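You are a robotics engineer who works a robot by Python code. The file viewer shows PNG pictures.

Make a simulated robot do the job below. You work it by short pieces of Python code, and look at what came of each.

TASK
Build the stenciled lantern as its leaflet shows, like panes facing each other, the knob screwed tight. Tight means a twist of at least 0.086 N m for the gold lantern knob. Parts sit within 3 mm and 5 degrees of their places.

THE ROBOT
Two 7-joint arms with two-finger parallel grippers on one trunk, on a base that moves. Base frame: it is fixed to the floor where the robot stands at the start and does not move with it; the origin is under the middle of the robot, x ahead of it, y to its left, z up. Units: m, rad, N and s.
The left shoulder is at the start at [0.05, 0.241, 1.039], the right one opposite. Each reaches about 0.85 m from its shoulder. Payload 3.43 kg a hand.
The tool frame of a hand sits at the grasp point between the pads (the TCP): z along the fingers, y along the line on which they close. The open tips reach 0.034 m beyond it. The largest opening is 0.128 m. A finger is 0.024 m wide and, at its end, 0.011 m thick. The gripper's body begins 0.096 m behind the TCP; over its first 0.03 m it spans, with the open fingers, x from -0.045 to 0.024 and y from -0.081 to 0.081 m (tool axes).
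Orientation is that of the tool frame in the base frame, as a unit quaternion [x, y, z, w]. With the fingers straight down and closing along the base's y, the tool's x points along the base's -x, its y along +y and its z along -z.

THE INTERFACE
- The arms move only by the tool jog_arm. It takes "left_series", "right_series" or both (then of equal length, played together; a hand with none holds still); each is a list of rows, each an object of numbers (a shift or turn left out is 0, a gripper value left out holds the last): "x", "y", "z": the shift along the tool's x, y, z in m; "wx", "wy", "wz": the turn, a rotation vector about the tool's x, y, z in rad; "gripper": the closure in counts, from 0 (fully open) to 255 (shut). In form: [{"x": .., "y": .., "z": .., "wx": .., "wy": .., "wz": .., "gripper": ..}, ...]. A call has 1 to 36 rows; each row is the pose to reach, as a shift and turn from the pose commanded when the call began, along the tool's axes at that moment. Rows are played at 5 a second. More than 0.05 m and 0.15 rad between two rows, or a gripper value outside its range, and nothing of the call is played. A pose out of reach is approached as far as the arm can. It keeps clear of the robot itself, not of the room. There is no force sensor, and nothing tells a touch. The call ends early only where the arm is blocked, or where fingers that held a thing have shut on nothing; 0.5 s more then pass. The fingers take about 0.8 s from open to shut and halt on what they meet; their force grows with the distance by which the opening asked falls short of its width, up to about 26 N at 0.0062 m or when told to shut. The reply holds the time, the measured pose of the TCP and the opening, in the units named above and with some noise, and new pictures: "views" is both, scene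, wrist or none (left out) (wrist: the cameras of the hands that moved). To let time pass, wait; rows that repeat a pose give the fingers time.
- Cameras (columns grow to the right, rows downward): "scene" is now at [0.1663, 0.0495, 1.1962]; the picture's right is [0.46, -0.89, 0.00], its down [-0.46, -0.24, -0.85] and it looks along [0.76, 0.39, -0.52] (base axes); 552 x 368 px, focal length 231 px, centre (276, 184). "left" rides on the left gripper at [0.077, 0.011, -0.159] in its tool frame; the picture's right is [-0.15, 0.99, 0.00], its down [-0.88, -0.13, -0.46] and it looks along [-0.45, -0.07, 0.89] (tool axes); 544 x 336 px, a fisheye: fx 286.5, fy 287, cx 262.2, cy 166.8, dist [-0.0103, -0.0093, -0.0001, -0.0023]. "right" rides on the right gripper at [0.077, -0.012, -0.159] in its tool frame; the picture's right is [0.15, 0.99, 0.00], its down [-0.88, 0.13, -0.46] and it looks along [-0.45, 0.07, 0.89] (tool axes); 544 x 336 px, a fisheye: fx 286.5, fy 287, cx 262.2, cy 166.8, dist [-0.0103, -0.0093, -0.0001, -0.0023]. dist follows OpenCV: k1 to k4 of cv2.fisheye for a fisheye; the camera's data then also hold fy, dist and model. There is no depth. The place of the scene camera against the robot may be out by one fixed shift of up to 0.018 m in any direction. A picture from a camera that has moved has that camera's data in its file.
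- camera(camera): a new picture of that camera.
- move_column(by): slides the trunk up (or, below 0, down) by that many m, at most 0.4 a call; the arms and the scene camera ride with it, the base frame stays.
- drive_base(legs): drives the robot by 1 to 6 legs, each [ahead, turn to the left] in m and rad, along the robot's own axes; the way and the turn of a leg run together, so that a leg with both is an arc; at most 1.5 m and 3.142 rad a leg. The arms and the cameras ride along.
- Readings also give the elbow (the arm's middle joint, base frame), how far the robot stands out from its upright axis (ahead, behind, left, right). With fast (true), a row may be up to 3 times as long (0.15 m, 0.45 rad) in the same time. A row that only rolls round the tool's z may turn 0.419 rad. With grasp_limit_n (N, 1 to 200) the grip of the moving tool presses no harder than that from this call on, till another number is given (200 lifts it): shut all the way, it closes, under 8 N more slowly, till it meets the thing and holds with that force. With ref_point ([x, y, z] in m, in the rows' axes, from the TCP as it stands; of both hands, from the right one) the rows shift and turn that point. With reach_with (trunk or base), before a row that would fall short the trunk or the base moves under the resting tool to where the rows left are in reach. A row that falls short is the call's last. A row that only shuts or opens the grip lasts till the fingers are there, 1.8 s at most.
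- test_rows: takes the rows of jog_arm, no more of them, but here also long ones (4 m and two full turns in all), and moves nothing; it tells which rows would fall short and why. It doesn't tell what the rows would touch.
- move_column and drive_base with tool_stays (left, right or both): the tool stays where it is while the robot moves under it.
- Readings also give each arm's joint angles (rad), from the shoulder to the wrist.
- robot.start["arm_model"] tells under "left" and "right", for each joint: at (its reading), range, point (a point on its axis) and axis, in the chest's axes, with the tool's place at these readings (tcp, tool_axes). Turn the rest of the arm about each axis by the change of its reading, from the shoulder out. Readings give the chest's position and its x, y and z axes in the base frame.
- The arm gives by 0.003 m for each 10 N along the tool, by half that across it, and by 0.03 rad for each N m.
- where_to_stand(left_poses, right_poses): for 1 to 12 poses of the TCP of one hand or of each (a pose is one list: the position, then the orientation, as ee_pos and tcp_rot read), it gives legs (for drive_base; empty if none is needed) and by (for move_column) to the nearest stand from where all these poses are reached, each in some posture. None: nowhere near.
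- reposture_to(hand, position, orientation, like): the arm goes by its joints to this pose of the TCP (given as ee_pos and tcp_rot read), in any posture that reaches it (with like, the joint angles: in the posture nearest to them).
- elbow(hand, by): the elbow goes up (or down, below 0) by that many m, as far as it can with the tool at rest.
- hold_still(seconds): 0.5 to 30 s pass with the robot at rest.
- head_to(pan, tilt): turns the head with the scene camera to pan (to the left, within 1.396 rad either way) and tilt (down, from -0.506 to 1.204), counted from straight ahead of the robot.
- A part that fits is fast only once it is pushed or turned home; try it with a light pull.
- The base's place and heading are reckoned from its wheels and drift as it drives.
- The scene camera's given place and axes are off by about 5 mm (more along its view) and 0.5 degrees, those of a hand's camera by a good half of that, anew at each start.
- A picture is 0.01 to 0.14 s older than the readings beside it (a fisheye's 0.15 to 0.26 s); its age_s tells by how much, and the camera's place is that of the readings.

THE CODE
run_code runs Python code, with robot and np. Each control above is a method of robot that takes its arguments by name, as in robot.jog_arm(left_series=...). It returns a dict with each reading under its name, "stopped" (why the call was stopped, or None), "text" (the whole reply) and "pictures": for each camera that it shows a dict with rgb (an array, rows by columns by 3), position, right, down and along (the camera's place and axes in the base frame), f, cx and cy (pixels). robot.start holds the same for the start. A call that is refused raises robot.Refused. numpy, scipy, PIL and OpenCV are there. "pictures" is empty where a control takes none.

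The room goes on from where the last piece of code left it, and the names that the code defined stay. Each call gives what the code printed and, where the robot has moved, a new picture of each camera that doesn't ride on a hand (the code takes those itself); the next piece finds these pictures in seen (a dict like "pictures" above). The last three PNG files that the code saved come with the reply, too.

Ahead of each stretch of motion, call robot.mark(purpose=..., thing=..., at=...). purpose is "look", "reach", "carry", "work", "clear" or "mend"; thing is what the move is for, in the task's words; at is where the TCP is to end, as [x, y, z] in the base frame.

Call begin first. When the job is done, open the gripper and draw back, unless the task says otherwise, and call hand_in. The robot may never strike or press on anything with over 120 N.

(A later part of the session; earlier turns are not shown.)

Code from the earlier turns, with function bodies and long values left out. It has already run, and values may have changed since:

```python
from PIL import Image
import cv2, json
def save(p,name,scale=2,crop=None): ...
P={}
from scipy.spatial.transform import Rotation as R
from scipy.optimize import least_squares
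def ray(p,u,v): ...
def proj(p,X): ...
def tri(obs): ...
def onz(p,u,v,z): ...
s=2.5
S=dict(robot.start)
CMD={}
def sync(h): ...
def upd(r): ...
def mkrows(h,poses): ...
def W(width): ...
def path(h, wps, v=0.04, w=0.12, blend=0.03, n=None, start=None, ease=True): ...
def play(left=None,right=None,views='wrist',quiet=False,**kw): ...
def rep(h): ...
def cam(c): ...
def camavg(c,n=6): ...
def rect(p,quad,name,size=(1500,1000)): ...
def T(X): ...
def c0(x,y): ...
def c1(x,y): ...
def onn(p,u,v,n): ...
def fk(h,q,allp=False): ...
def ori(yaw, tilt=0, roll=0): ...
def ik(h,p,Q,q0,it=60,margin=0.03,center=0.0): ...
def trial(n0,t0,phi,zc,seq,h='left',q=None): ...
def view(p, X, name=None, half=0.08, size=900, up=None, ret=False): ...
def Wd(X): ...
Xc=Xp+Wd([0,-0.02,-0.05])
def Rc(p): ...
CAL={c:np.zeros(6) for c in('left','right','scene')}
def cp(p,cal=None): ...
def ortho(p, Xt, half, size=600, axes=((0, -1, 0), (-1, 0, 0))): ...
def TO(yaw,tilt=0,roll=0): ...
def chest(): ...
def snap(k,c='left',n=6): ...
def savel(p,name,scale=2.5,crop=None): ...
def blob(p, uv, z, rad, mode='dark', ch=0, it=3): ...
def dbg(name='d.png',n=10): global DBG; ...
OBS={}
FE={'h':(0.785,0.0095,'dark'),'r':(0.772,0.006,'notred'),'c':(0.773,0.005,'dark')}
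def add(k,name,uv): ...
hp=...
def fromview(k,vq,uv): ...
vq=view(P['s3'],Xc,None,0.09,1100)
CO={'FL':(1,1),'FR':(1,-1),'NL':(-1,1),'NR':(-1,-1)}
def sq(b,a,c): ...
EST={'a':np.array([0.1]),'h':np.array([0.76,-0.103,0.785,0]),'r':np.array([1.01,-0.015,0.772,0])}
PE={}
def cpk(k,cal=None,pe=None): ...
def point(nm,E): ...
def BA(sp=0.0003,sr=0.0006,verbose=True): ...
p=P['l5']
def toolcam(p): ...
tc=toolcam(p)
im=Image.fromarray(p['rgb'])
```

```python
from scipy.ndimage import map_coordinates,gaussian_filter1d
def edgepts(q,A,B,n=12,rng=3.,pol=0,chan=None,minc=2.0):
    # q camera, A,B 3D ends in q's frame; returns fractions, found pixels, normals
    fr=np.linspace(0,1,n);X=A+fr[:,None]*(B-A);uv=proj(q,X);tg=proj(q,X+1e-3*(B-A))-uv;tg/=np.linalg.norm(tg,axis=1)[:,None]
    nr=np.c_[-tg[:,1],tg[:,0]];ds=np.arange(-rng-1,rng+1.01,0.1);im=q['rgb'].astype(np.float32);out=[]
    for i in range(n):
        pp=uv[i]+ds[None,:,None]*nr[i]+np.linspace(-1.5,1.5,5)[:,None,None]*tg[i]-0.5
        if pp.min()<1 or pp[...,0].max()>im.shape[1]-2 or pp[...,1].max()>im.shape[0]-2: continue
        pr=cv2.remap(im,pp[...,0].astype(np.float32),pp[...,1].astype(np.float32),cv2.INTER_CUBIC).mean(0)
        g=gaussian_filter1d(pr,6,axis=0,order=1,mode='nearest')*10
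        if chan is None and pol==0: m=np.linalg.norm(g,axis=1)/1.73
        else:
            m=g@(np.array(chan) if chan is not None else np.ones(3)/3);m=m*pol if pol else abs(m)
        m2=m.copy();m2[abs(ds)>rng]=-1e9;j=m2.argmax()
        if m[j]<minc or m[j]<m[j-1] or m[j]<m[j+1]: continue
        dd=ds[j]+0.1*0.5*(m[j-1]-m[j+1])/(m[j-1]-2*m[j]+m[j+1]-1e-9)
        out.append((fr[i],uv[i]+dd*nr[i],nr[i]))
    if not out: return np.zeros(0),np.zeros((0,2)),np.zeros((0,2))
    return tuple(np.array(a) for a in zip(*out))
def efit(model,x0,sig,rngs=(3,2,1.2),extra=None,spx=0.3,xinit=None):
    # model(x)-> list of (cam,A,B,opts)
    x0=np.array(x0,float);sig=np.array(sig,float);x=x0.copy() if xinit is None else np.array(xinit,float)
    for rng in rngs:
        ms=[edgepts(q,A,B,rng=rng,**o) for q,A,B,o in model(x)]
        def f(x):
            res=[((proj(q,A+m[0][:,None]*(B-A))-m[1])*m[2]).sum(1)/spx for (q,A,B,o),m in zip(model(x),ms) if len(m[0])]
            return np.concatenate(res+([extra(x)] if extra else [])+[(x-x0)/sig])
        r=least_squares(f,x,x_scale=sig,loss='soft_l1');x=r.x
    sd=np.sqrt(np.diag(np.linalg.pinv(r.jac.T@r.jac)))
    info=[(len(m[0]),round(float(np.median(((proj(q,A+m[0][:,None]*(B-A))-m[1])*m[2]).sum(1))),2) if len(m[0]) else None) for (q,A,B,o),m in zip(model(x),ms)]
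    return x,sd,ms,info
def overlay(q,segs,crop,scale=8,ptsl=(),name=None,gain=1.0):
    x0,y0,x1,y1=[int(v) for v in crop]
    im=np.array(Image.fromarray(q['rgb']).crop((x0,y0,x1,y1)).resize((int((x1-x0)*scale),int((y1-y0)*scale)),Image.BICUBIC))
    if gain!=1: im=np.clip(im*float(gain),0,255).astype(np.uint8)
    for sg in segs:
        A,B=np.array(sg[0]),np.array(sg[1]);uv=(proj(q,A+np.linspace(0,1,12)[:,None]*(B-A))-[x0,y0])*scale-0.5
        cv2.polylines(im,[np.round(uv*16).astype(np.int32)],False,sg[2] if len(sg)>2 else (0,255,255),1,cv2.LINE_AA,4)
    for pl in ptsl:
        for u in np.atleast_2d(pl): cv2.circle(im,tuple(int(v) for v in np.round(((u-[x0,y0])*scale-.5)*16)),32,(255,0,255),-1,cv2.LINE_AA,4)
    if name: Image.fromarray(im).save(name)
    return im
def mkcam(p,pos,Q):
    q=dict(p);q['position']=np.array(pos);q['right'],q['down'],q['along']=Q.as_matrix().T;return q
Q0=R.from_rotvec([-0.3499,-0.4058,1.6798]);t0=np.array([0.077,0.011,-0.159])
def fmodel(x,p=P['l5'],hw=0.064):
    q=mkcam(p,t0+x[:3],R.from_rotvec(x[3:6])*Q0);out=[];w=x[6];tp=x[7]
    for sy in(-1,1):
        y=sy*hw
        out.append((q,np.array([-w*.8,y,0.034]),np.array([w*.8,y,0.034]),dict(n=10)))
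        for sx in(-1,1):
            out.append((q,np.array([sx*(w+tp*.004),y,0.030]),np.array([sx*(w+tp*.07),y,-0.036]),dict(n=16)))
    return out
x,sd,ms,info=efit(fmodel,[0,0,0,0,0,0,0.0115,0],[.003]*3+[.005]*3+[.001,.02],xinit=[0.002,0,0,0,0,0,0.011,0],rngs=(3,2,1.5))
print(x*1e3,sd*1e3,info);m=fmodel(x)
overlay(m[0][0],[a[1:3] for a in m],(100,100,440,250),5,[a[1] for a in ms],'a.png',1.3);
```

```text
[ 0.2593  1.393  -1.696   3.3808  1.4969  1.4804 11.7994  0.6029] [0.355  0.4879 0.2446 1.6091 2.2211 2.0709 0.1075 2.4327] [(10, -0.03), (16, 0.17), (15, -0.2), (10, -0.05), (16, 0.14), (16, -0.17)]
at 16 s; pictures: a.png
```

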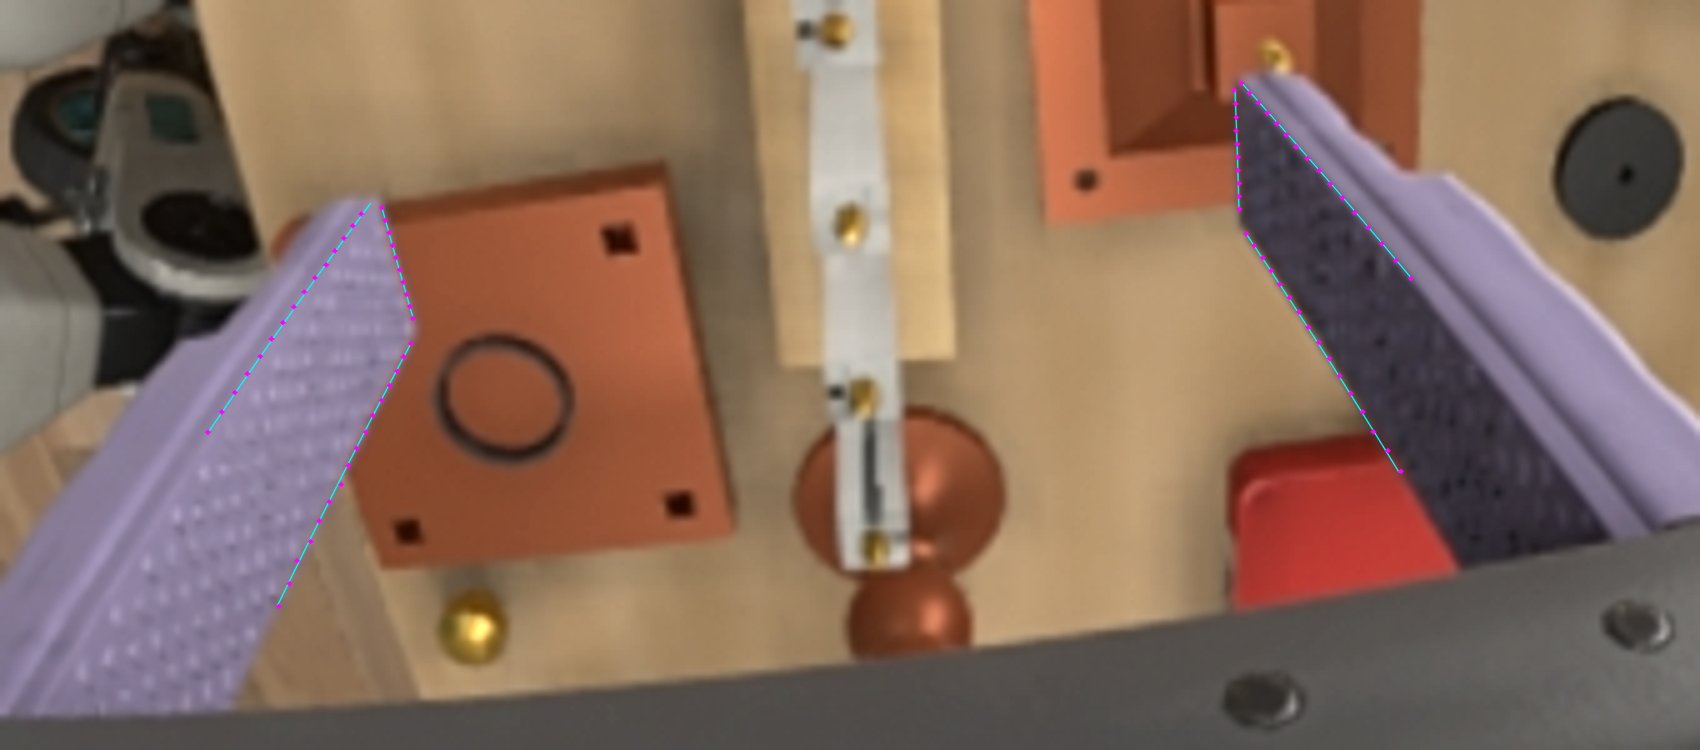

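```python
tC=t0+x[:3];QC=R.from_rotvec(x[3:6])*Q0
def fixleft(p):
    if 'raw' not in p: p['raw']=(p['position'].copy(),Rc(p))
    Qt=p['raw'][1]*Q0.inv();pt=p['raw'][0]-Qt.apply(t0)
    p['toolc']=(pt,Qt);p.update(mkcam(p,pt+Qt.apply(tC),Qt*QC))
for k in('l3','l5'): fixleft(P[k])
CAL['left']=np.zeros(6)
def snap(k,c='left',n=6):
    p=camavg(c,n);p['cam']=c
    p['ee']=np.array(S['left_ee_pos']);p['rot']=R.from_quat(S['left_tcp_rot']);p['cmd']=CMD['left'];p['q']=S['left_joint angles'];p['w']=S['left_grip_width'];p['chest']=S['chest position']
    if c=='left': fixleft(p)
    P[k]=p;return p
def BA(verbose=True,only=None):
    for k,nm in OBS:
        if not(nm[-2:] in CO and nm[:-2] in EST) and nm not in EST:
            EST[nm]=T(tri([(cpk(kk),*OBS[(kk,n)]) for kk,n in OBS if n==nm])[0])
    ks=only or sorted({k for k,n in OBS})
    items=([] if only else [('C',c,CAL[c]) for c in('right','scene')]+[('E',n,EST[n]) for n in EST])+[('P',k,PE.get(k,np.zeros(6))) for k in ks]
    x0=np.concatenate([v for _,_,v in items]);by={k:[n for kk,n in OBS if kk==k] for k in ks}
    def un(x):
        D={'C':dict(CAL),'E':dict(EST),'P':{}};i=0
        for t,n,v in items: D[t][n]=x[i:i+len(v)];i+=len(v)
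        return D
    def f(x,det=False):
        D=un(x);res=[];dd={}
        for k in ks:
            q=cpk(k,D['C'],D['P']);X=Wd(np.array([point(n,D['E']) for n in by[k]]))
            e=proj(q,X)-np.array([OBS[(k,n)] for n in by[k]]);dd[k]=e
            res.append((e/np.array([{'h':0.12,'r':0.2}.get(n[0],0.35) for n in by[k]])[:,None]).ravel())
            res.append(D['P'][k]/(np.r_[[.002]*3,[.006]*3] if k[0]=='l' else np.r_[[.0004]*3,[.001]*3]))
        for c in('right','scene'): res.append(D['C'][c]/(np.r_[[0.01]*3,[0.009]*3] if c=='scene' else np.r_[[0.004]*3,[0.008]*3]))
        res.append((D['E']['a']-0.1)/0.0005)
        return dd if det else np.concatenate(res)
    r=least_squares(f,x0,x_scale=1e-3,loss='soft_l1',f_scale=2);D=un(r.x);CAL.update(D['C']);EST.update(D['E']);PE.update(D['P'])
    if verbose:
        print('cost',round(r.cost,1),len(r.fun)-len(r.x))
        if not only: print({n:EST[n] for n in EST})
        for k,e in f(r.x,True).items(): print(k,len(e),'rms px',np.sqrt((e**2).mean()).round(2),(PE[k]*1e3).round(1))
def truetool(k):
    q=cpk(k);Q=Rc(q)*QC.inv();return q['position']-Q.apply(tC),Q
def terr(k):
    p,Q=truetool(k);c=P[k]['cmd']
    print(k,'true TCP',T(p),'true-cmd mm',(T(p-c[0])*1e3).round(1),'deg',np.degrees(T((Q*c[1].inv()).as_rotvec())).round(2),'| ee-cmd',(T(P[k]['ee']-c[0])*1e3).round(1),'camtool-cmd',(T(P[k]['toolc'][0]-c[0])*1e3).round(1),np.degrees(T((P[k]['toolc'][1]*c[1].inv()).as_rotvec())).round(2))
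    return p-c[0],Q*c[1].inv()
BA();dp,dQ=terr('l5')
tgt=Wd([EST['p1'][0],EST['p1'][1],0.862])-dp;Qg=dQ.inv()*TO(-93.4)
r=play(left=path('left',[(tgt+[0,0,0.10],Qg,W(0.045)),(tgt,Qg,W(0.036))],v=0.03))
p=snap('l6');savel(p,'a.png')
```

```text
cost 19.9 71
{'a': array([0.1002]), 'h': array([ 0.7584, -0.1073,  0.7812, -0.0009]), 'r': array([ 1.0068, -0.0156,  0.7618, -0.0118]), 'cap': array([ 1.1515, -0.083 ,  0.7666]), 'p1': array([0.8885, 0.0356, 0.9115]), 'p2': array([ 0.8859, -0.0059,  0.9118]), 'p3': array([ 0.8834, -0.0472,  0.912 ]), 'p4': array([ 0.8809, -0.0887,  0.9113])}
l3 11 rms px 0.09 [ 0.1 -1.2  2.5  2.6  0.1 -3.9]
l5 11 rms px 0.08 [  0.2   0.6  -0.3 -12.4   7.3   7.6]
r3 8 rms px 0.09 [ 0.   0.  -0.1 -0.1  0.  -0.1]
s3 9 rms px 0.13 [ 0.1  0.2 -0.1  0.  -0.3 -0. ]
s4 8 rms px 0.16 [-0.1 -0.2  0.  -0.2  0.1 -0. ]
l5 true TCP [0.8843 0.0325 1.025 ] true-cmd mm [-1.7 -2.5  0. ] deg [-0.63  0.56  0.09] | ee-cmd [-2.4  0.9 -0.7] camtool-cmd [-0.8 -1.8 -0.4] [-0.22 -0.15 -0.35]
left t 18.3 pos [0.7511, 0.4786, 0.8614] err mm [-0.6  0.2 -0.6] rot err deg [-0.01  0.2   0.13] w 0.0381 q [2.028, 1.161, -2.117, 2.014, 1.67, -1.396, -0.298] chest [0.3457, 0.158, 1.0978]
at 18 s; pictures: scene, a.png
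```

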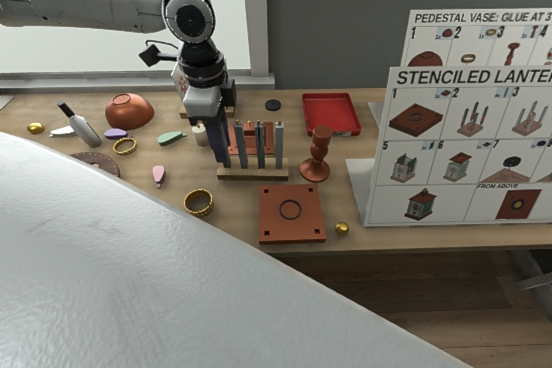

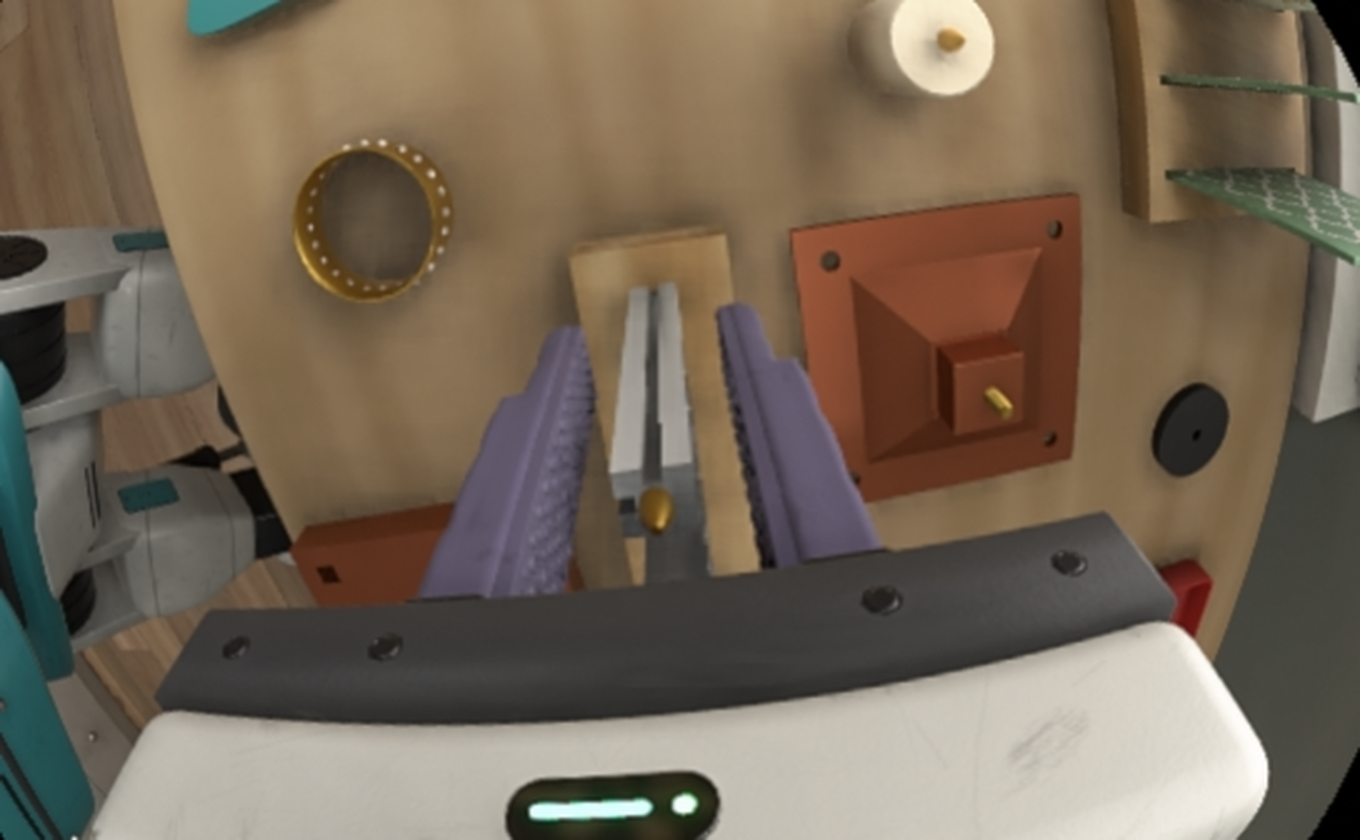

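```python
FE['h']=(0.781,0.0095,'dark');FE['r']=(0.762,0.006,'notred');FE['p']=(0.9115,0.0065,'gold');FE['c']=(0.7666,0.005,'dark')
def auto(k,names):
    for n in names: add(k,n,proj(cpk(k),Wd(point(n,EST)))[0])
PE['l6']=PE['l5'].copy()
auto('l6',['hNL','rNL','rFL','rFR','cap','p1']);dbg()
BA();dp,dQ=terr('l6')
def tcam(k):
    q=dict(cpk(k));q['position']=T(q['position'])
    for a in('right','down','along'): q[a]=T(q[a])
    return q
def hcam(k): return mkcam(P[k],tC,QC)
def box(c,hx,hy,z0,z1,yaw=0,Q=None):
    Q=Q if Q is not None else R.from_euler('z',yaw);c=np.r_[c[:2],0] if len(c)==2 else np.array(c)
    v=[(hx,hy),(hx,-hy),(-hx,-hy),(-hx,hy)];o=[]
    for i in range(4):
        a,b=v[i],v[(i+1)%4]
        o+=[(c+Q.apply([*a,z0]),c+Q.apply([*b,z0])),(c+Q.apply([*a,z1]),c+Q.apply([*b,z1])),(c+Q.apply([*a,z0]),c+Q.apply([*a,z1]))]
    return o
sg=sum([box(EST[k][:2],.008,.008,0.777,0.908,-0.06) for k in('p1','p2','p3','p4')],[])
a=overlay(tcam('l6'),sg[:12],(220,100,310,230),8);b=overlay(tcam('r3'),sg,(430,115,540,245),8)
Image.fromarray(np.hstack([a,b])).save('a.png')
```

```text
cost 49.5 83
{'a': array([0.1004]), 'h': array([ 0.7579, -0.1075,  0.7792, -0.0008]), 'r': array([ 1.0067, -0.0155,  0.7597, -0.0104]), 'cap': array([ 1.1468, -0.0803,  0.7741]), 'p1': array([0.8884, 0.0357, 0.9094]), 'p2': array([ 0.8856, -0.0059,  0.9099]), 'p3': array([ 0.883 , -0.0473,  0.9101]), 'p4': array([ 0.8806, -0.0888,  0.9095])}
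l3 11 rms px 0.19 [-0.4 -1.   1.4  2.4  0.1 -3.8]
l5 11 rms px 0.21 [ -0.3   0.8  -1.5 -12.6   7.1   7.7]
l6 6 rms px 0.79 [ 1.2 -0.1  2.5 -1.2  1.1 -2.9]
r3 8 rms px 0.09 [-0.   0.  -0.1 -0.1  0.  -0.1]
s3 9 rms px 0.14 [ 0.1  0.2 -0.1  0.2 -0.2 -0.1]
s4 8 rms px 0.48 [-0.1 -0.2  0.1 -0.2  0.   0.2]
l6 true TCP [0.8881 0.0376 0.8639] true-cmd mm [-2.1 -0.6  1.9] deg [ 0.13  0.26 -0.1 ] | ee-cmd [-0.4  0.4 -0.6] camtool-cmd [-2.6  0.1 -0.6] [0.16 0.17 0.07]
at 18 s; pictures: d.png, a.png
```

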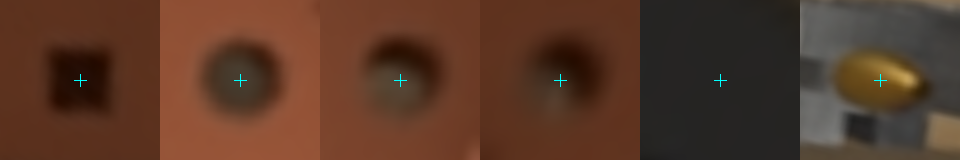

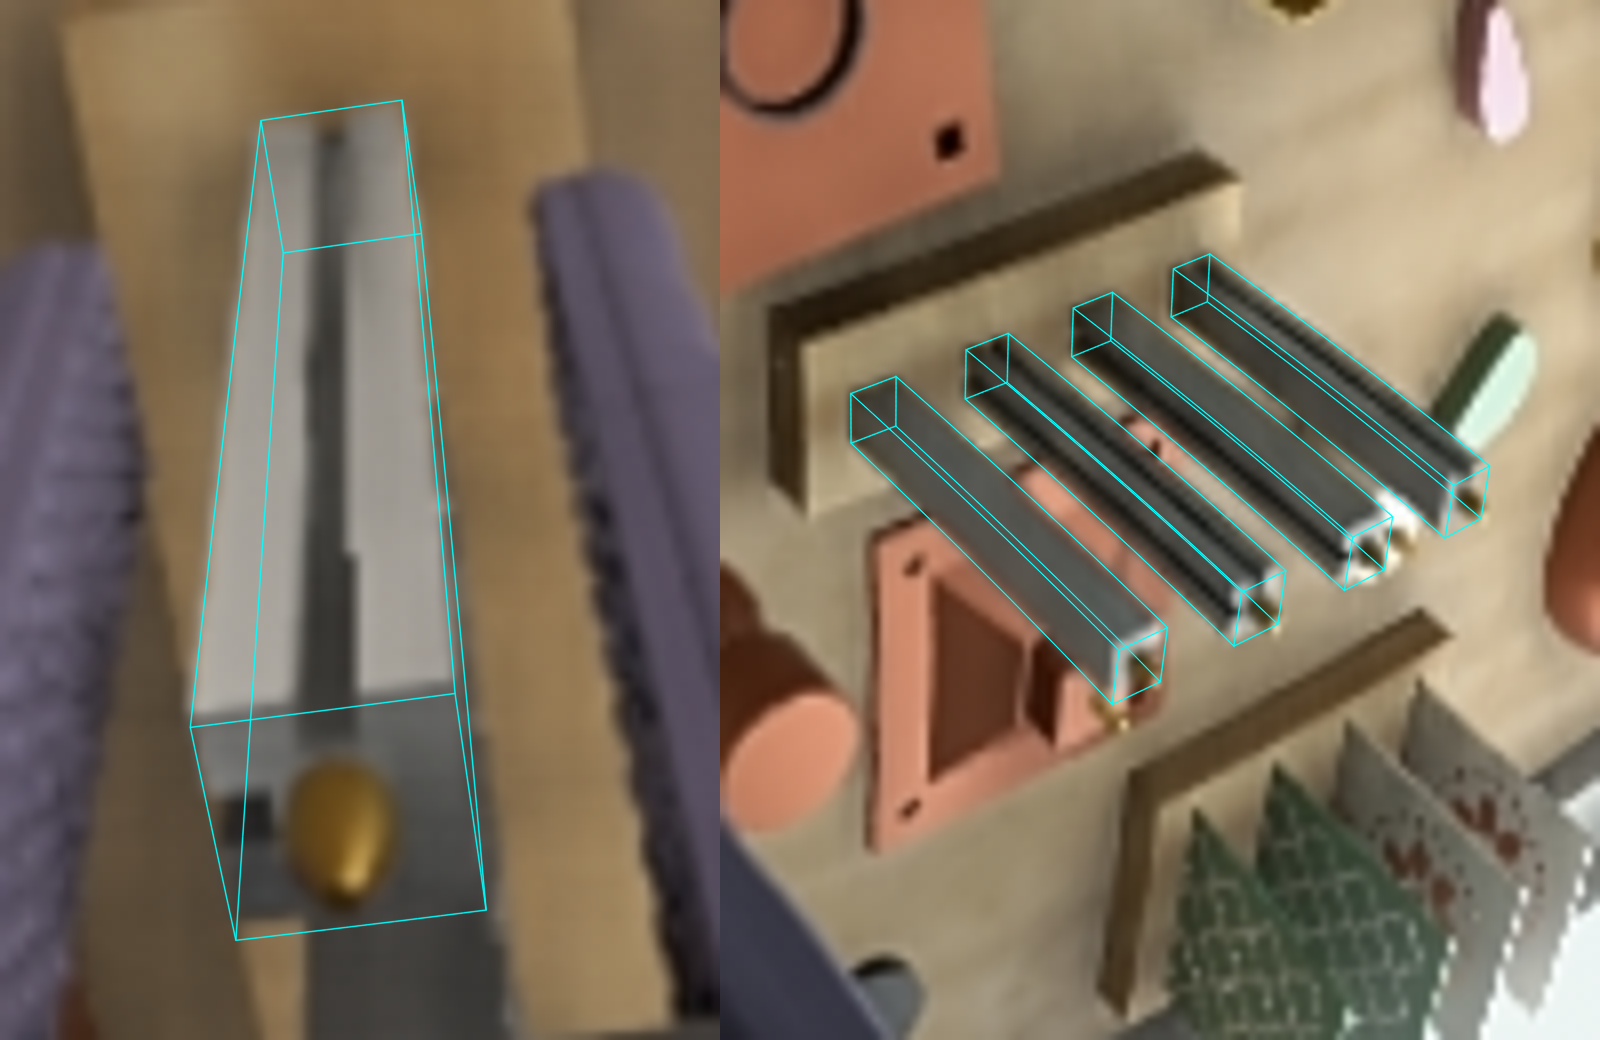

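```python
add('l6','cap',(1196/s,435/s))
p=snap('l7');PE['l7']=PE['l6'].copy()
for n in ['hNL','rNL','rFL','rFR','cap','p1']:
    add('l7',n,OBS[('l6',n)]);print(n,OBS[('l7',n)]-OBS[('l6',n)])
print(P['l7']['position']-P['l6']['position'],P['l7']['along']-P['l6']['along'],P['l7']['age_s'],P['l6']['age_s'])
dbg()
BA();dp,dQ=terr('l7')
```

```text
hNL [-0.0045 -0.0002]
rNL [0.0178 0.0023]
rFL [-0.0126 -0.0274]
rFR [0.0358 0.054 ]
cap [-0.0023 -0.0375]
p1 [-0.0107 -0.005 ]
[0. 0. 0.] [0. 0. 0.] 0.237 0.237
cost 22.8 95
{'a': array([0.1005]), 'h': array([ 0.7578, -0.1076,  0.7781,  0.0002]), 'r': array([ 1.0066, -0.0152,  0.7588, -0.0094]), 'cap': array([ 1.1516, -0.0826,  0.7639]), 'p1': array([0.8882, 0.0359, 0.9086]), 'p2': array([ 0.8855, -0.0058,  0.909 ]), 'p3': array([ 0.883 , -0.0472,  0.9092]), 'p4': array([ 0.8806, -0.0888,  0.9085])}
l3 11 rms px 0.08 [-0.5 -1.   0.8  2.5  0.8 -2.8]
l5 11 rms px 0.09 [ -0.3   0.9  -2.3 -12.6   8.    8.9]
l6 6 rms px 0.04 [ 0.6  0.   1.8 -1.3 -0.1 -2. ]
l7 6 rms px 0.03 [ 0.6 -0.   1.8 -1.2 -0.  -2. ]
r3 8 rms px 0.09 [ 0.   0.  -0.1 -0.1  0.  -0.1]
s3 9 rms px 0.14 [ 0.1  0.2 -0.1  0.1 -0.3 -0. ]
s4 8 rms px 0.16 [-0.1 -0.2  0.  -0.2  0.1  0.1]
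l7 true TCP [0.8879 0.0378 0.8632] true-cmd mm [-2.3 -0.3  1.2] deg [ 0.1   0.2  -0.05] | ee-cmd [-0.4  0.4 -0.6] camtool-cmd [-2.6  0.1 -0.6] [0.16 0.17 0.07]
at 18 s; pictures: d.png
```

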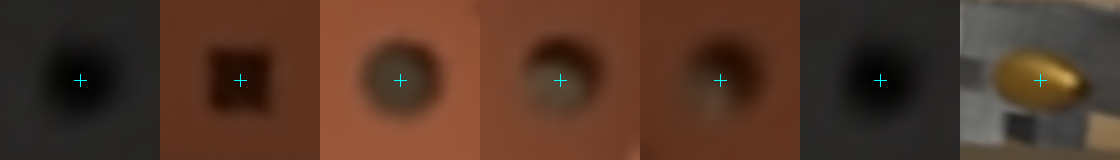

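```python
for n in ['hNL','rNL','rFL','rFR','cap','p1']: OBS.pop(('l7',n))
pc,Qc_=CMD['left'];pc=pc+Wd([0.0003,-0.0019,0])
r=play(left=[(pc,Qc_,W(0.03)),(pc,Qc_,255)])
robot.mark(purpose='carry',thing='first lantern post',at=Wd([0.808,-0.158,0.863]).tolist())
r=play(left=path('left',[(pc+[0,0,0.035],)],v=0.012))
p=snap('l8');snap('r8','right');snap('s8','scene')
savel(p,'a.png')
a=view(cp(P['r8']),Wd([0.888,0.02,0.81]),None,0.06,800)['rgb'];b=view(cp(P['s8']),Wd([0.888,0.02,0.81]),None,0.06,800)['rgb']
Image.fromarray(np.hstack([a,b])).save('b.png')
```

```text
left t 19.1 pos [0.7512, 0.4772, 0.8601] err mm [-1.7  0.2 -1.9] rot err deg [-0.01  0.2   0.13] w 0.0158 q [2.023, 1.152, -2.115, 2.012, 1.67, -1.393, -0.293] chest [0.3458, 0.158, 1.0978]
left t 20.4 pos [0.7517, 0.4779, 0.897] err mm [-1.2  0.9  0. ] rot err deg [-0.1   0.26 -0.03] w 0.0158 q [2.117, 1.15, -2.108, 2.004, 1.745, -1.464, -0.311] chest [0.3457, 0.158, 1.0975]
at 20 s; pictures: scene, a.png, b.png
```

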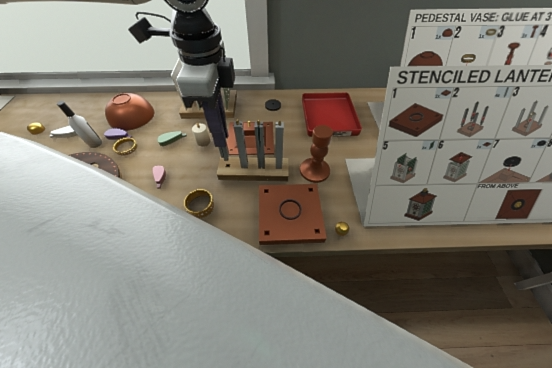

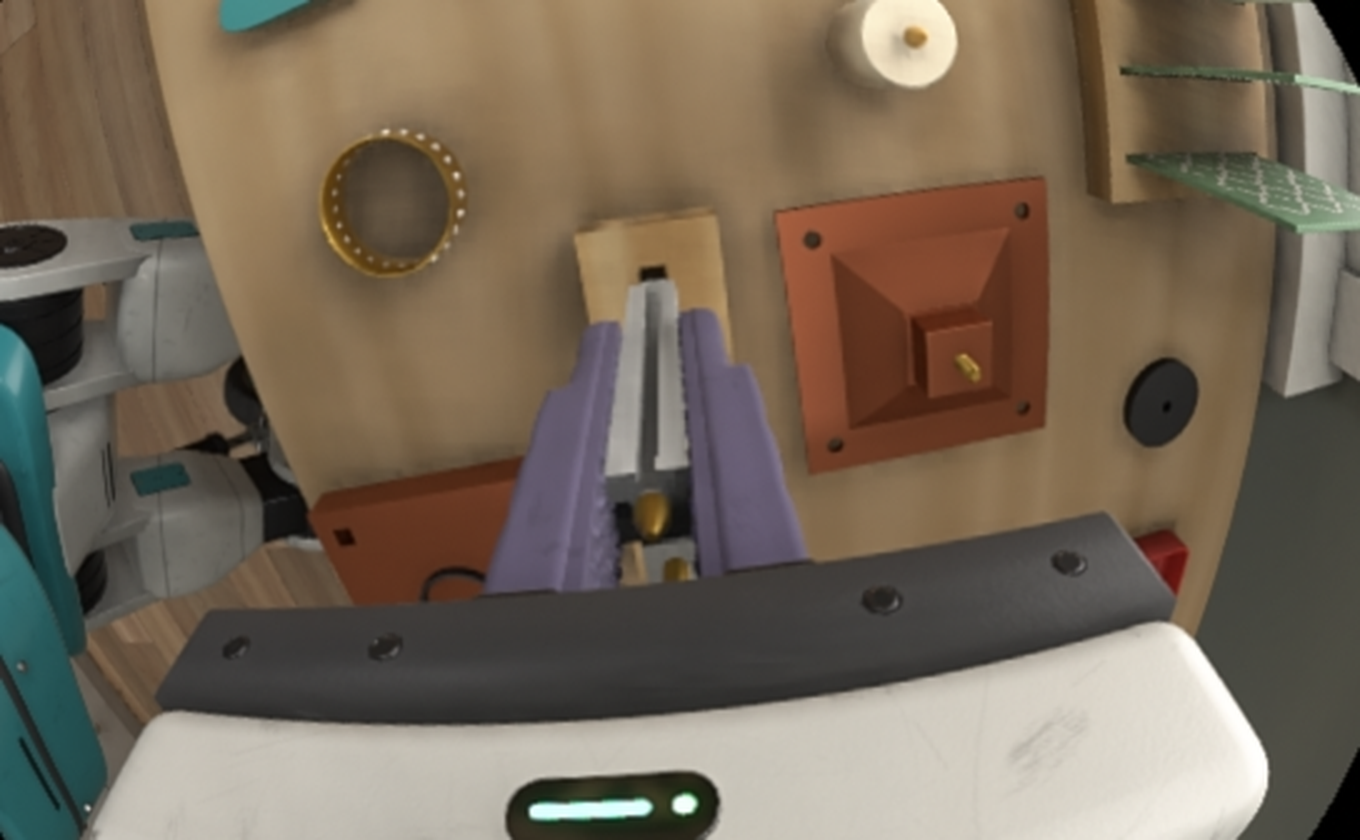

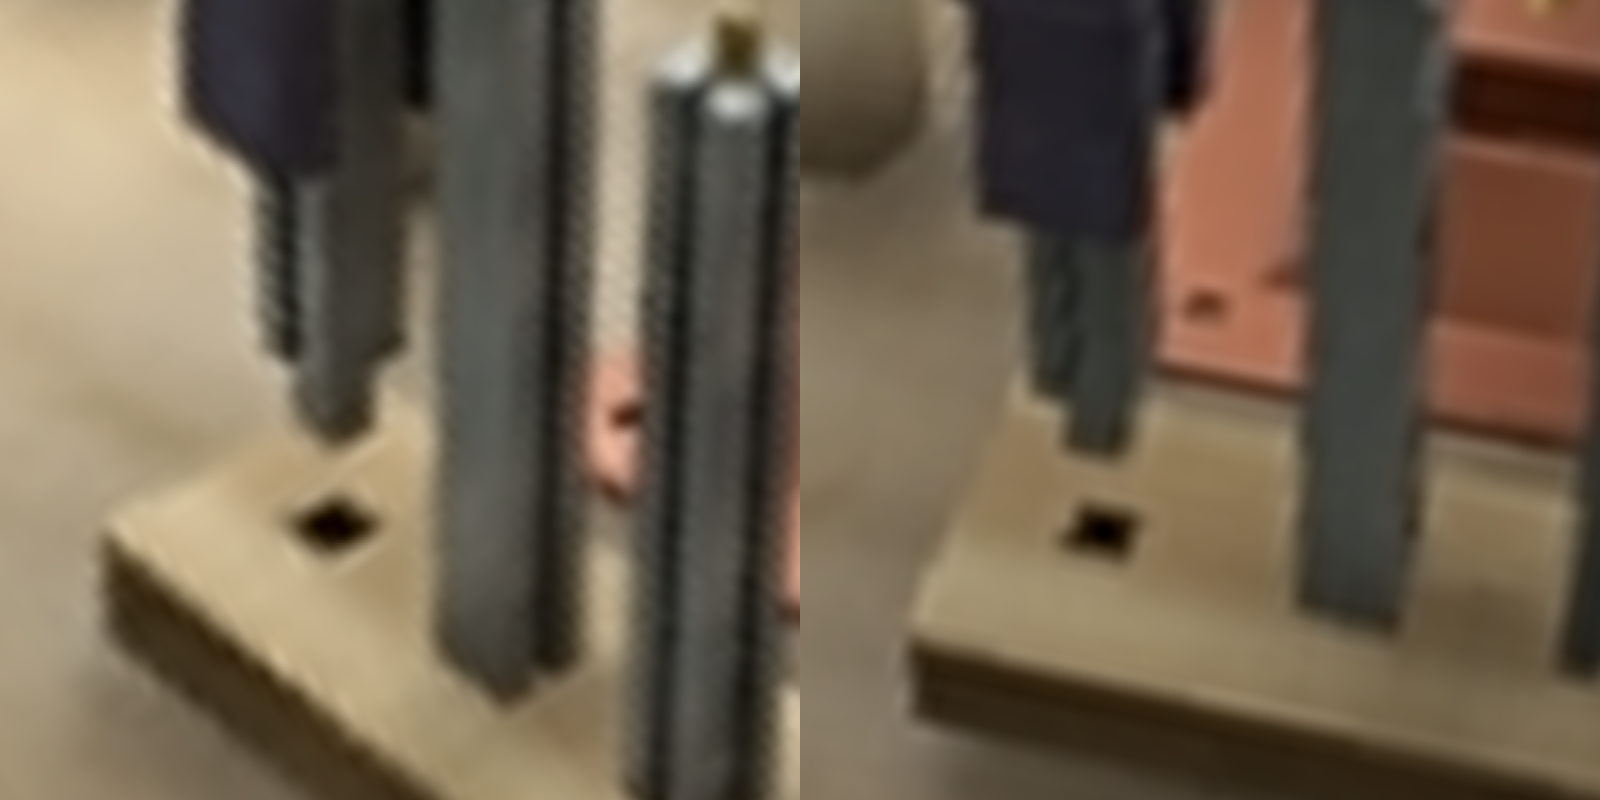

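```python
auto('l8',['hNL','rNL','rFL','rFR','rNR','cap'])
BA(only=['l8']);dp,dQ=terr('l8')
z0=CMD['left'][0][2]
h=point('hFR',EST);print(h)
Qg=dQ.inv()*TO(-90)
r=play(left=path('left',[(Wd([0.815,0.036,z0]),),(Wd([h[0],h[1],z0])-dp*[1,1,0],Qg),(Wd([h[0],h[1],z0-0.012])-dp*[1,1,0],)],v=0.03,blend=0.02))
p=snap('l9');snap('r9','right');snap('s9','scene')
savel(p,'a.png')
def sides(n,X,half=0.04,name='b.png'):
    a=view(cpk('r'+n),Wd(X),None,half,700)['rgb'];b=view(cpk('s'+n),Wd(X),None,half,700)['rgb']
    Image.fromarray(np.hstack([a,b])).save(name)
sides('9',h+[0,0,0.02])
```

```text
cost 7.2 25
l8 6 rms px 0.07 [-0.  -0.2 -3.7  0.9 -2.5  0.5]
l8 true TCP [0.8885 0.0357 0.8919] true-cmd mm [-2.  -0.6 -5.1] deg [ 0.03  0.09 -0.07] | ee-cmd [-0.6  1.4  0. ] camtool-cmd [-2.3 -0.3 -1.4] [ 0.06  0.24 -0.1 ]
[ 0.808  -0.1578  0.7781]
left t 23.4 pos [0.7791, 0.2667, 0.8837] err mm [-0.9 -2.4 -1.3] rot err deg [-0.33  0.01  0.16] w 0.0158 q [1.957, 0.522, -1.976, 1.836, 1.85, -1.292, 0.176] chest [0.3468, 0.1584, 1.0996]
at 23 s; pictures: scene, a.png, b.png
```

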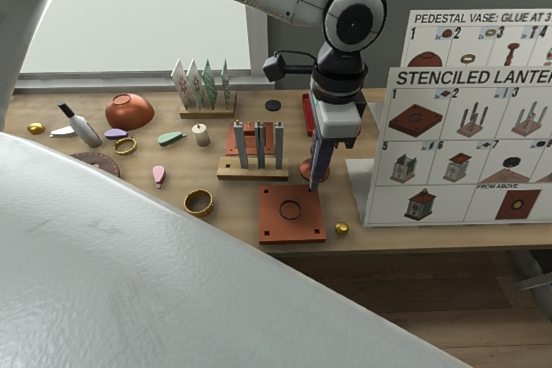

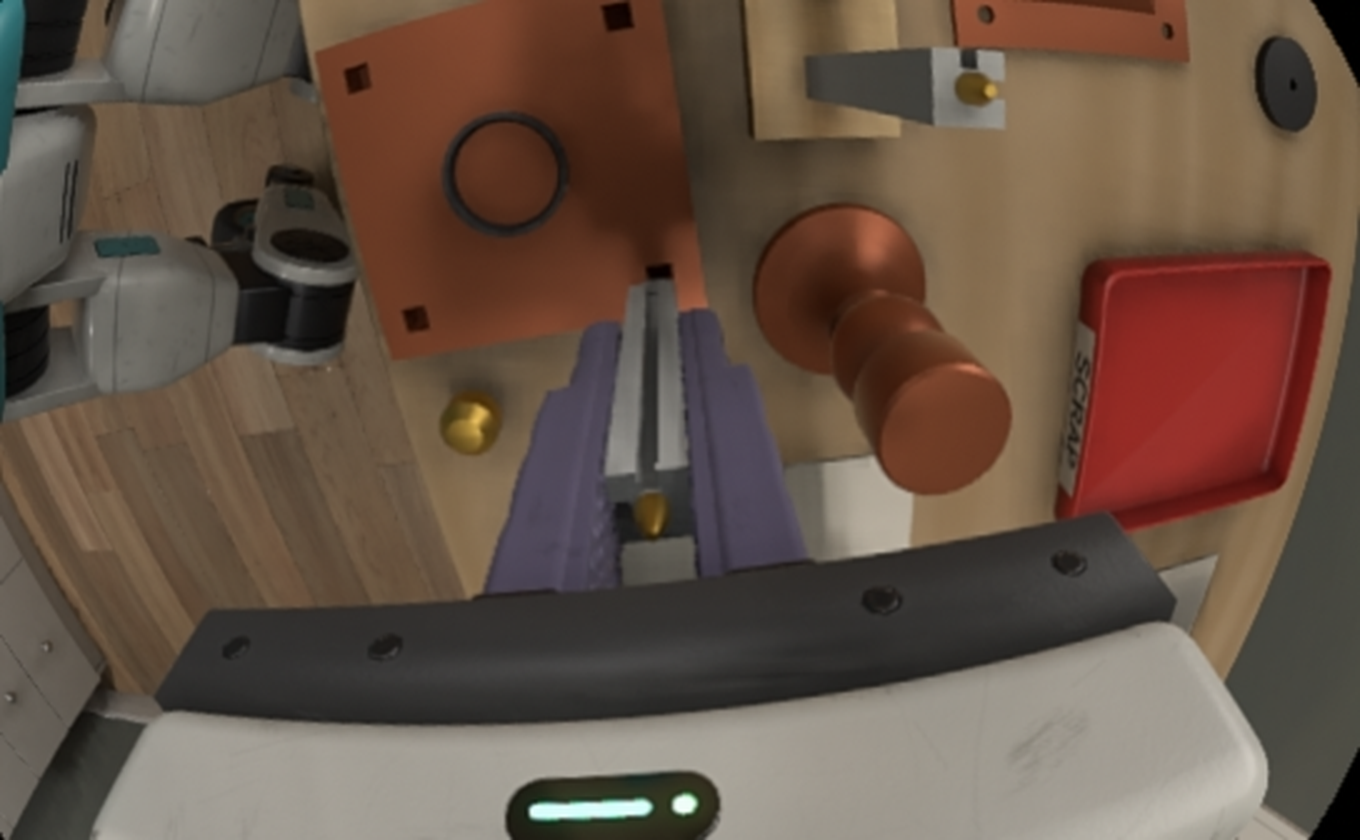

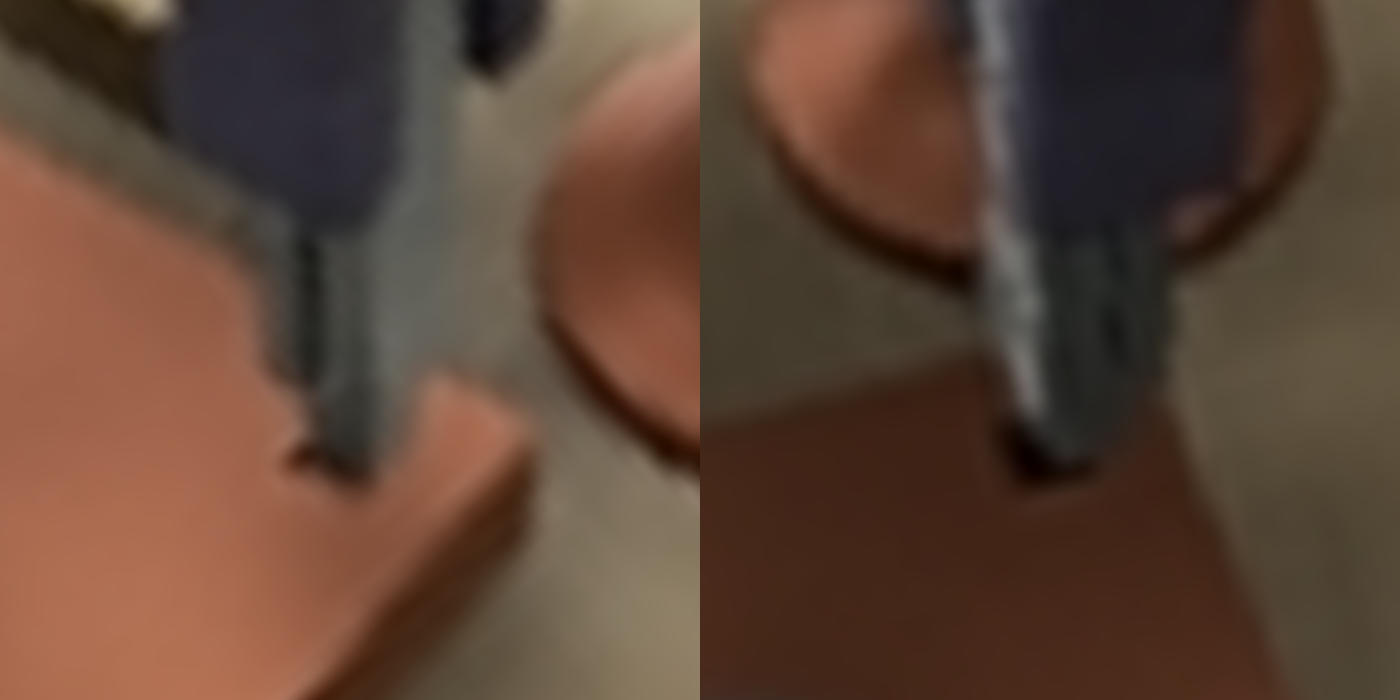

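```python
FE['h']=(0.778,0.0095,'dark');FE['r']=(0.759,0.006,'notred');FE['p']=(0.9088,0.0065,'gold');FE['c']=(0.764,0.005,'dark');FE['k']=(0.775,0.009,'dark')
for n,a in dict(hNL=(357,77),hNR=(415,319),hFL=(618,16),rNR=(986,14),rFR=(1168,31),cap=(1293,84),p4=(977,90)).items(): add('l9',n,np.array(a)/s)
OBS[('l9','hFL')]=np.array((618.3,16.0))/s;OBS[('l9','rNR')]=np.array((986.5,14.5))/s
auto('r9',['hNL','hNR','hFL']);auto('s9',['hNL','hNR','hFL','rNL','cap'])
auto('r8',['hNL','hNR','hFL','hFR']);auto('s8',['hNL','hNR','hFL','hFR','rNL','cap'])
EST['k1']=np.array([0.888,0.036,0.775])
for k in('r8','r9','s8','s9'): auto(k,['k1'])
dbg()
overlay(P['l9'],[],(230,0,270,20),20,[OBS[('l9','hFL')]],'a.png')
BA();terr('l8');dp,dQ=terr('l9')
```

```text
cost 38.0 150
{'a': array([0.1003]), 'h': array([ 0.7587, -0.1072,  0.7804,  0.0015]), 'r': array([ 1.0071, -0.015 ,  0.7609, -0.0083]), 'cap': array([ 1.152 , -0.0822,  0.7658]), 'p1': array([0.8887, 0.0361, 0.9108]), 'p2': array([ 0.886 , -0.0055,  0.9112]), 'p3': array([ 0.8836, -0.0469,  0.9114]), 'p4': array([ 0.8807, -0.0885,  0.9103]), 'k1': array([0.8897, 0.036 , 0.777 ])}
l3 11 rms px 0.08 [-0.1 -1.   2.1  2.7  0.3 -1.9]
l5 11 rms px 0.11 [ -0.3   0.9  -0.8 -12.1   7.    9.7]
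l6 6 rms px 0.06 [ 1.   0.1  3.7 -0.7 -0.  -1.2]
l8 6 rms px 0.05 [ 0.5  0.2 -2.   0.3 -2.4  1. ]
l9 7 rms px 0.13 [-0.8 -0.3  0.  -0.  -2.1 -6.8]
r3 8 rms px 0.17 [ 0.1  0.3 -0.1  0.4 -0.1  0. ]
r8 5 rms px 0.05 [-0.  -0.2  0.1 -0.2  0.  -0.1]
r9 4 rms px 0.03 [-0.1 -0.1 -0.  -0.2  0.1  0. ]
s3 9 rms px 0.19 [ 0.1  0.3 -0.1  0.1 -0.4  0.1]
s4 8 rms px 0.15 [-0.  -0.1  0.  -0.2  0.1  0.2]
s8 7 rms px 0.18 [ 0.  -0.1  0.  -0.3  0.1  0.2]
s9 6 rms px 0.07 [-0.  -0.   0.   0.1 -0.1 -0.4]
l8 true TCP [0.8892 0.0358 0.8936] true-cmd mm [-1.3 -0.5 -3.4] deg [ 0.    0.12 -0.04] | ee-cmd [-0.6  1.4  0. ] camtool-cmd [-2.3 -0.3 -1.4] [ 0.06  0.24 -0.1 ]
l9 true TCP [ 0.8067 -0.1591  0.8842] true-cmd mm [-3.3 -1.8 -0.8] deg [-0.24  0.11 -0.41] | ee-cmd [-2.  -1.7 -1.3] camtool-cmd [-2.3 -1.9 -0.9] [-0.18  0.22 -0.02]
at 23 s; pictures: d.png, a.png
```

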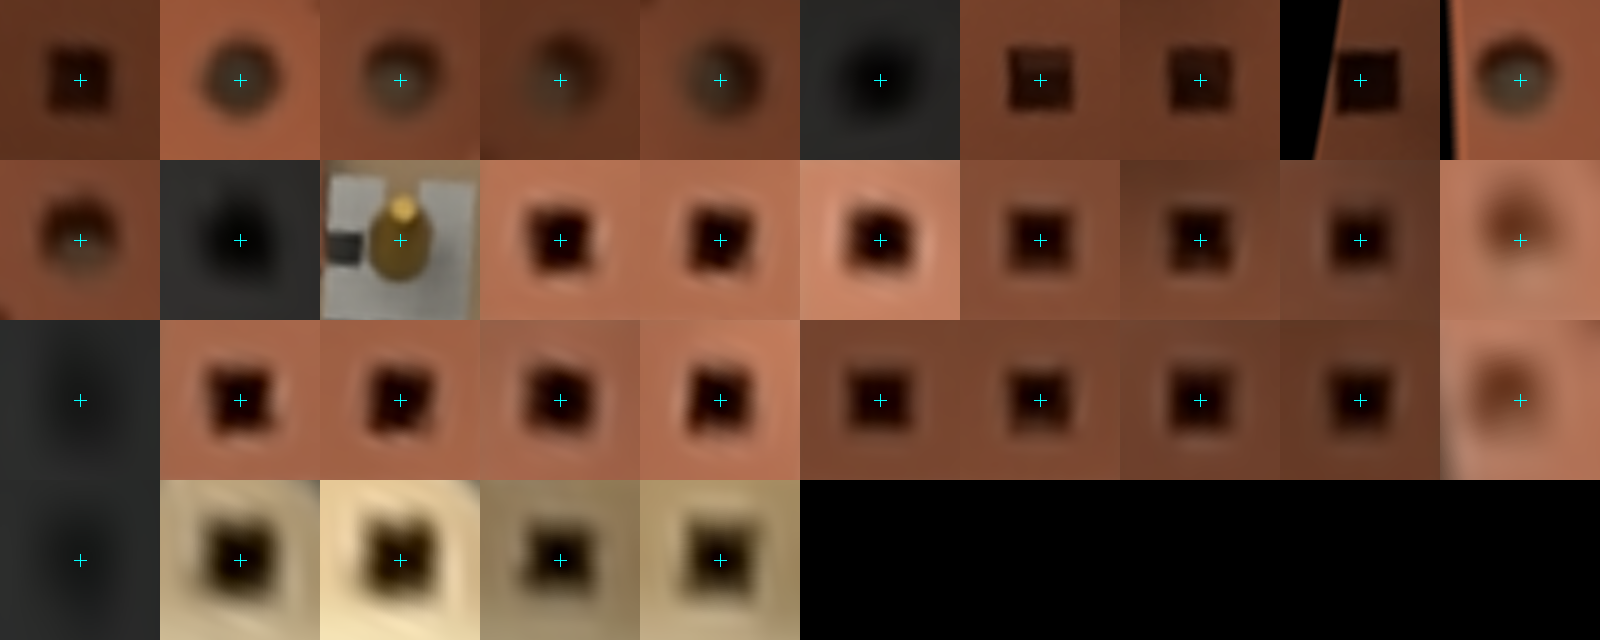

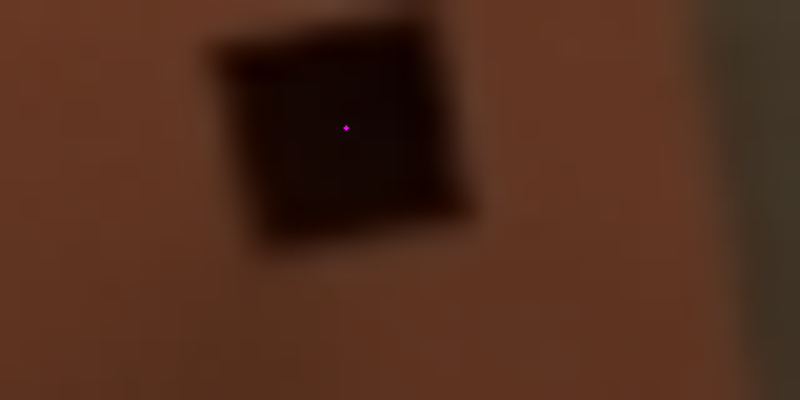

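```python
r=upd(robot.hold_still(seconds=0.5));rep('left')
snap('l10');snap('r10','right');snap('s10','scene')
for k,n in list(OBS):
    if k in('l9','r9','s9'):
        k2=k[0]+'10';add(k2,n,OBS[(k,n)]);print(k2,n,OBS[(k2,n)]-OBS[(k,n)])
dbg();print(P['l10']['position']-P['l9']['position'])
sides('10',h+[0,0,0.02])
```

```text
left t 23.9 pos [0.7789, 0.2668, 0.8834] err mm [-1.1 -2.3 -1.6] rot err deg [-0.18  0.05  0.16] w 0.0158 q [1.955, 0.522, -1.977, 1.838, 1.848, -1.292, 0.176] chest [0.3467, 0.1585, 1.0996]
l10 hNL [ 0.2996 -0.9073]
l10 hNR [-0.4503 -0.3707]
l10 hFL [ 0.6808 -1.165 ]
l10 rNR [0.5147 1.2621]
l10 rFR [0.7361 1.8884]
l10 cap [0.5377 2.2612]
l10 p4 [1.3705 1.2294]
r10 hNL [ 0.0118 -0.102 ]
r10 hNR [ 0.0292 -0.0706]
r10 hFL [-0.013  -0.1009]
s10 hNL [-0.0059 -0.0073]
s10 hNR [0.01   0.0066]
s10 hFL [ 0.0082 -0.0027]
s10 rNL [-0.004  -0.0151]
s10 cap [-0.0005  0.0085]
r10 k1 [-0.0072 -0.1579]
s10 k1 [ 0.0042 -0.0016]
[-0.0002  0.0001 -0.0002]
at 24 s; pictures: scene, d.png, b.png
```

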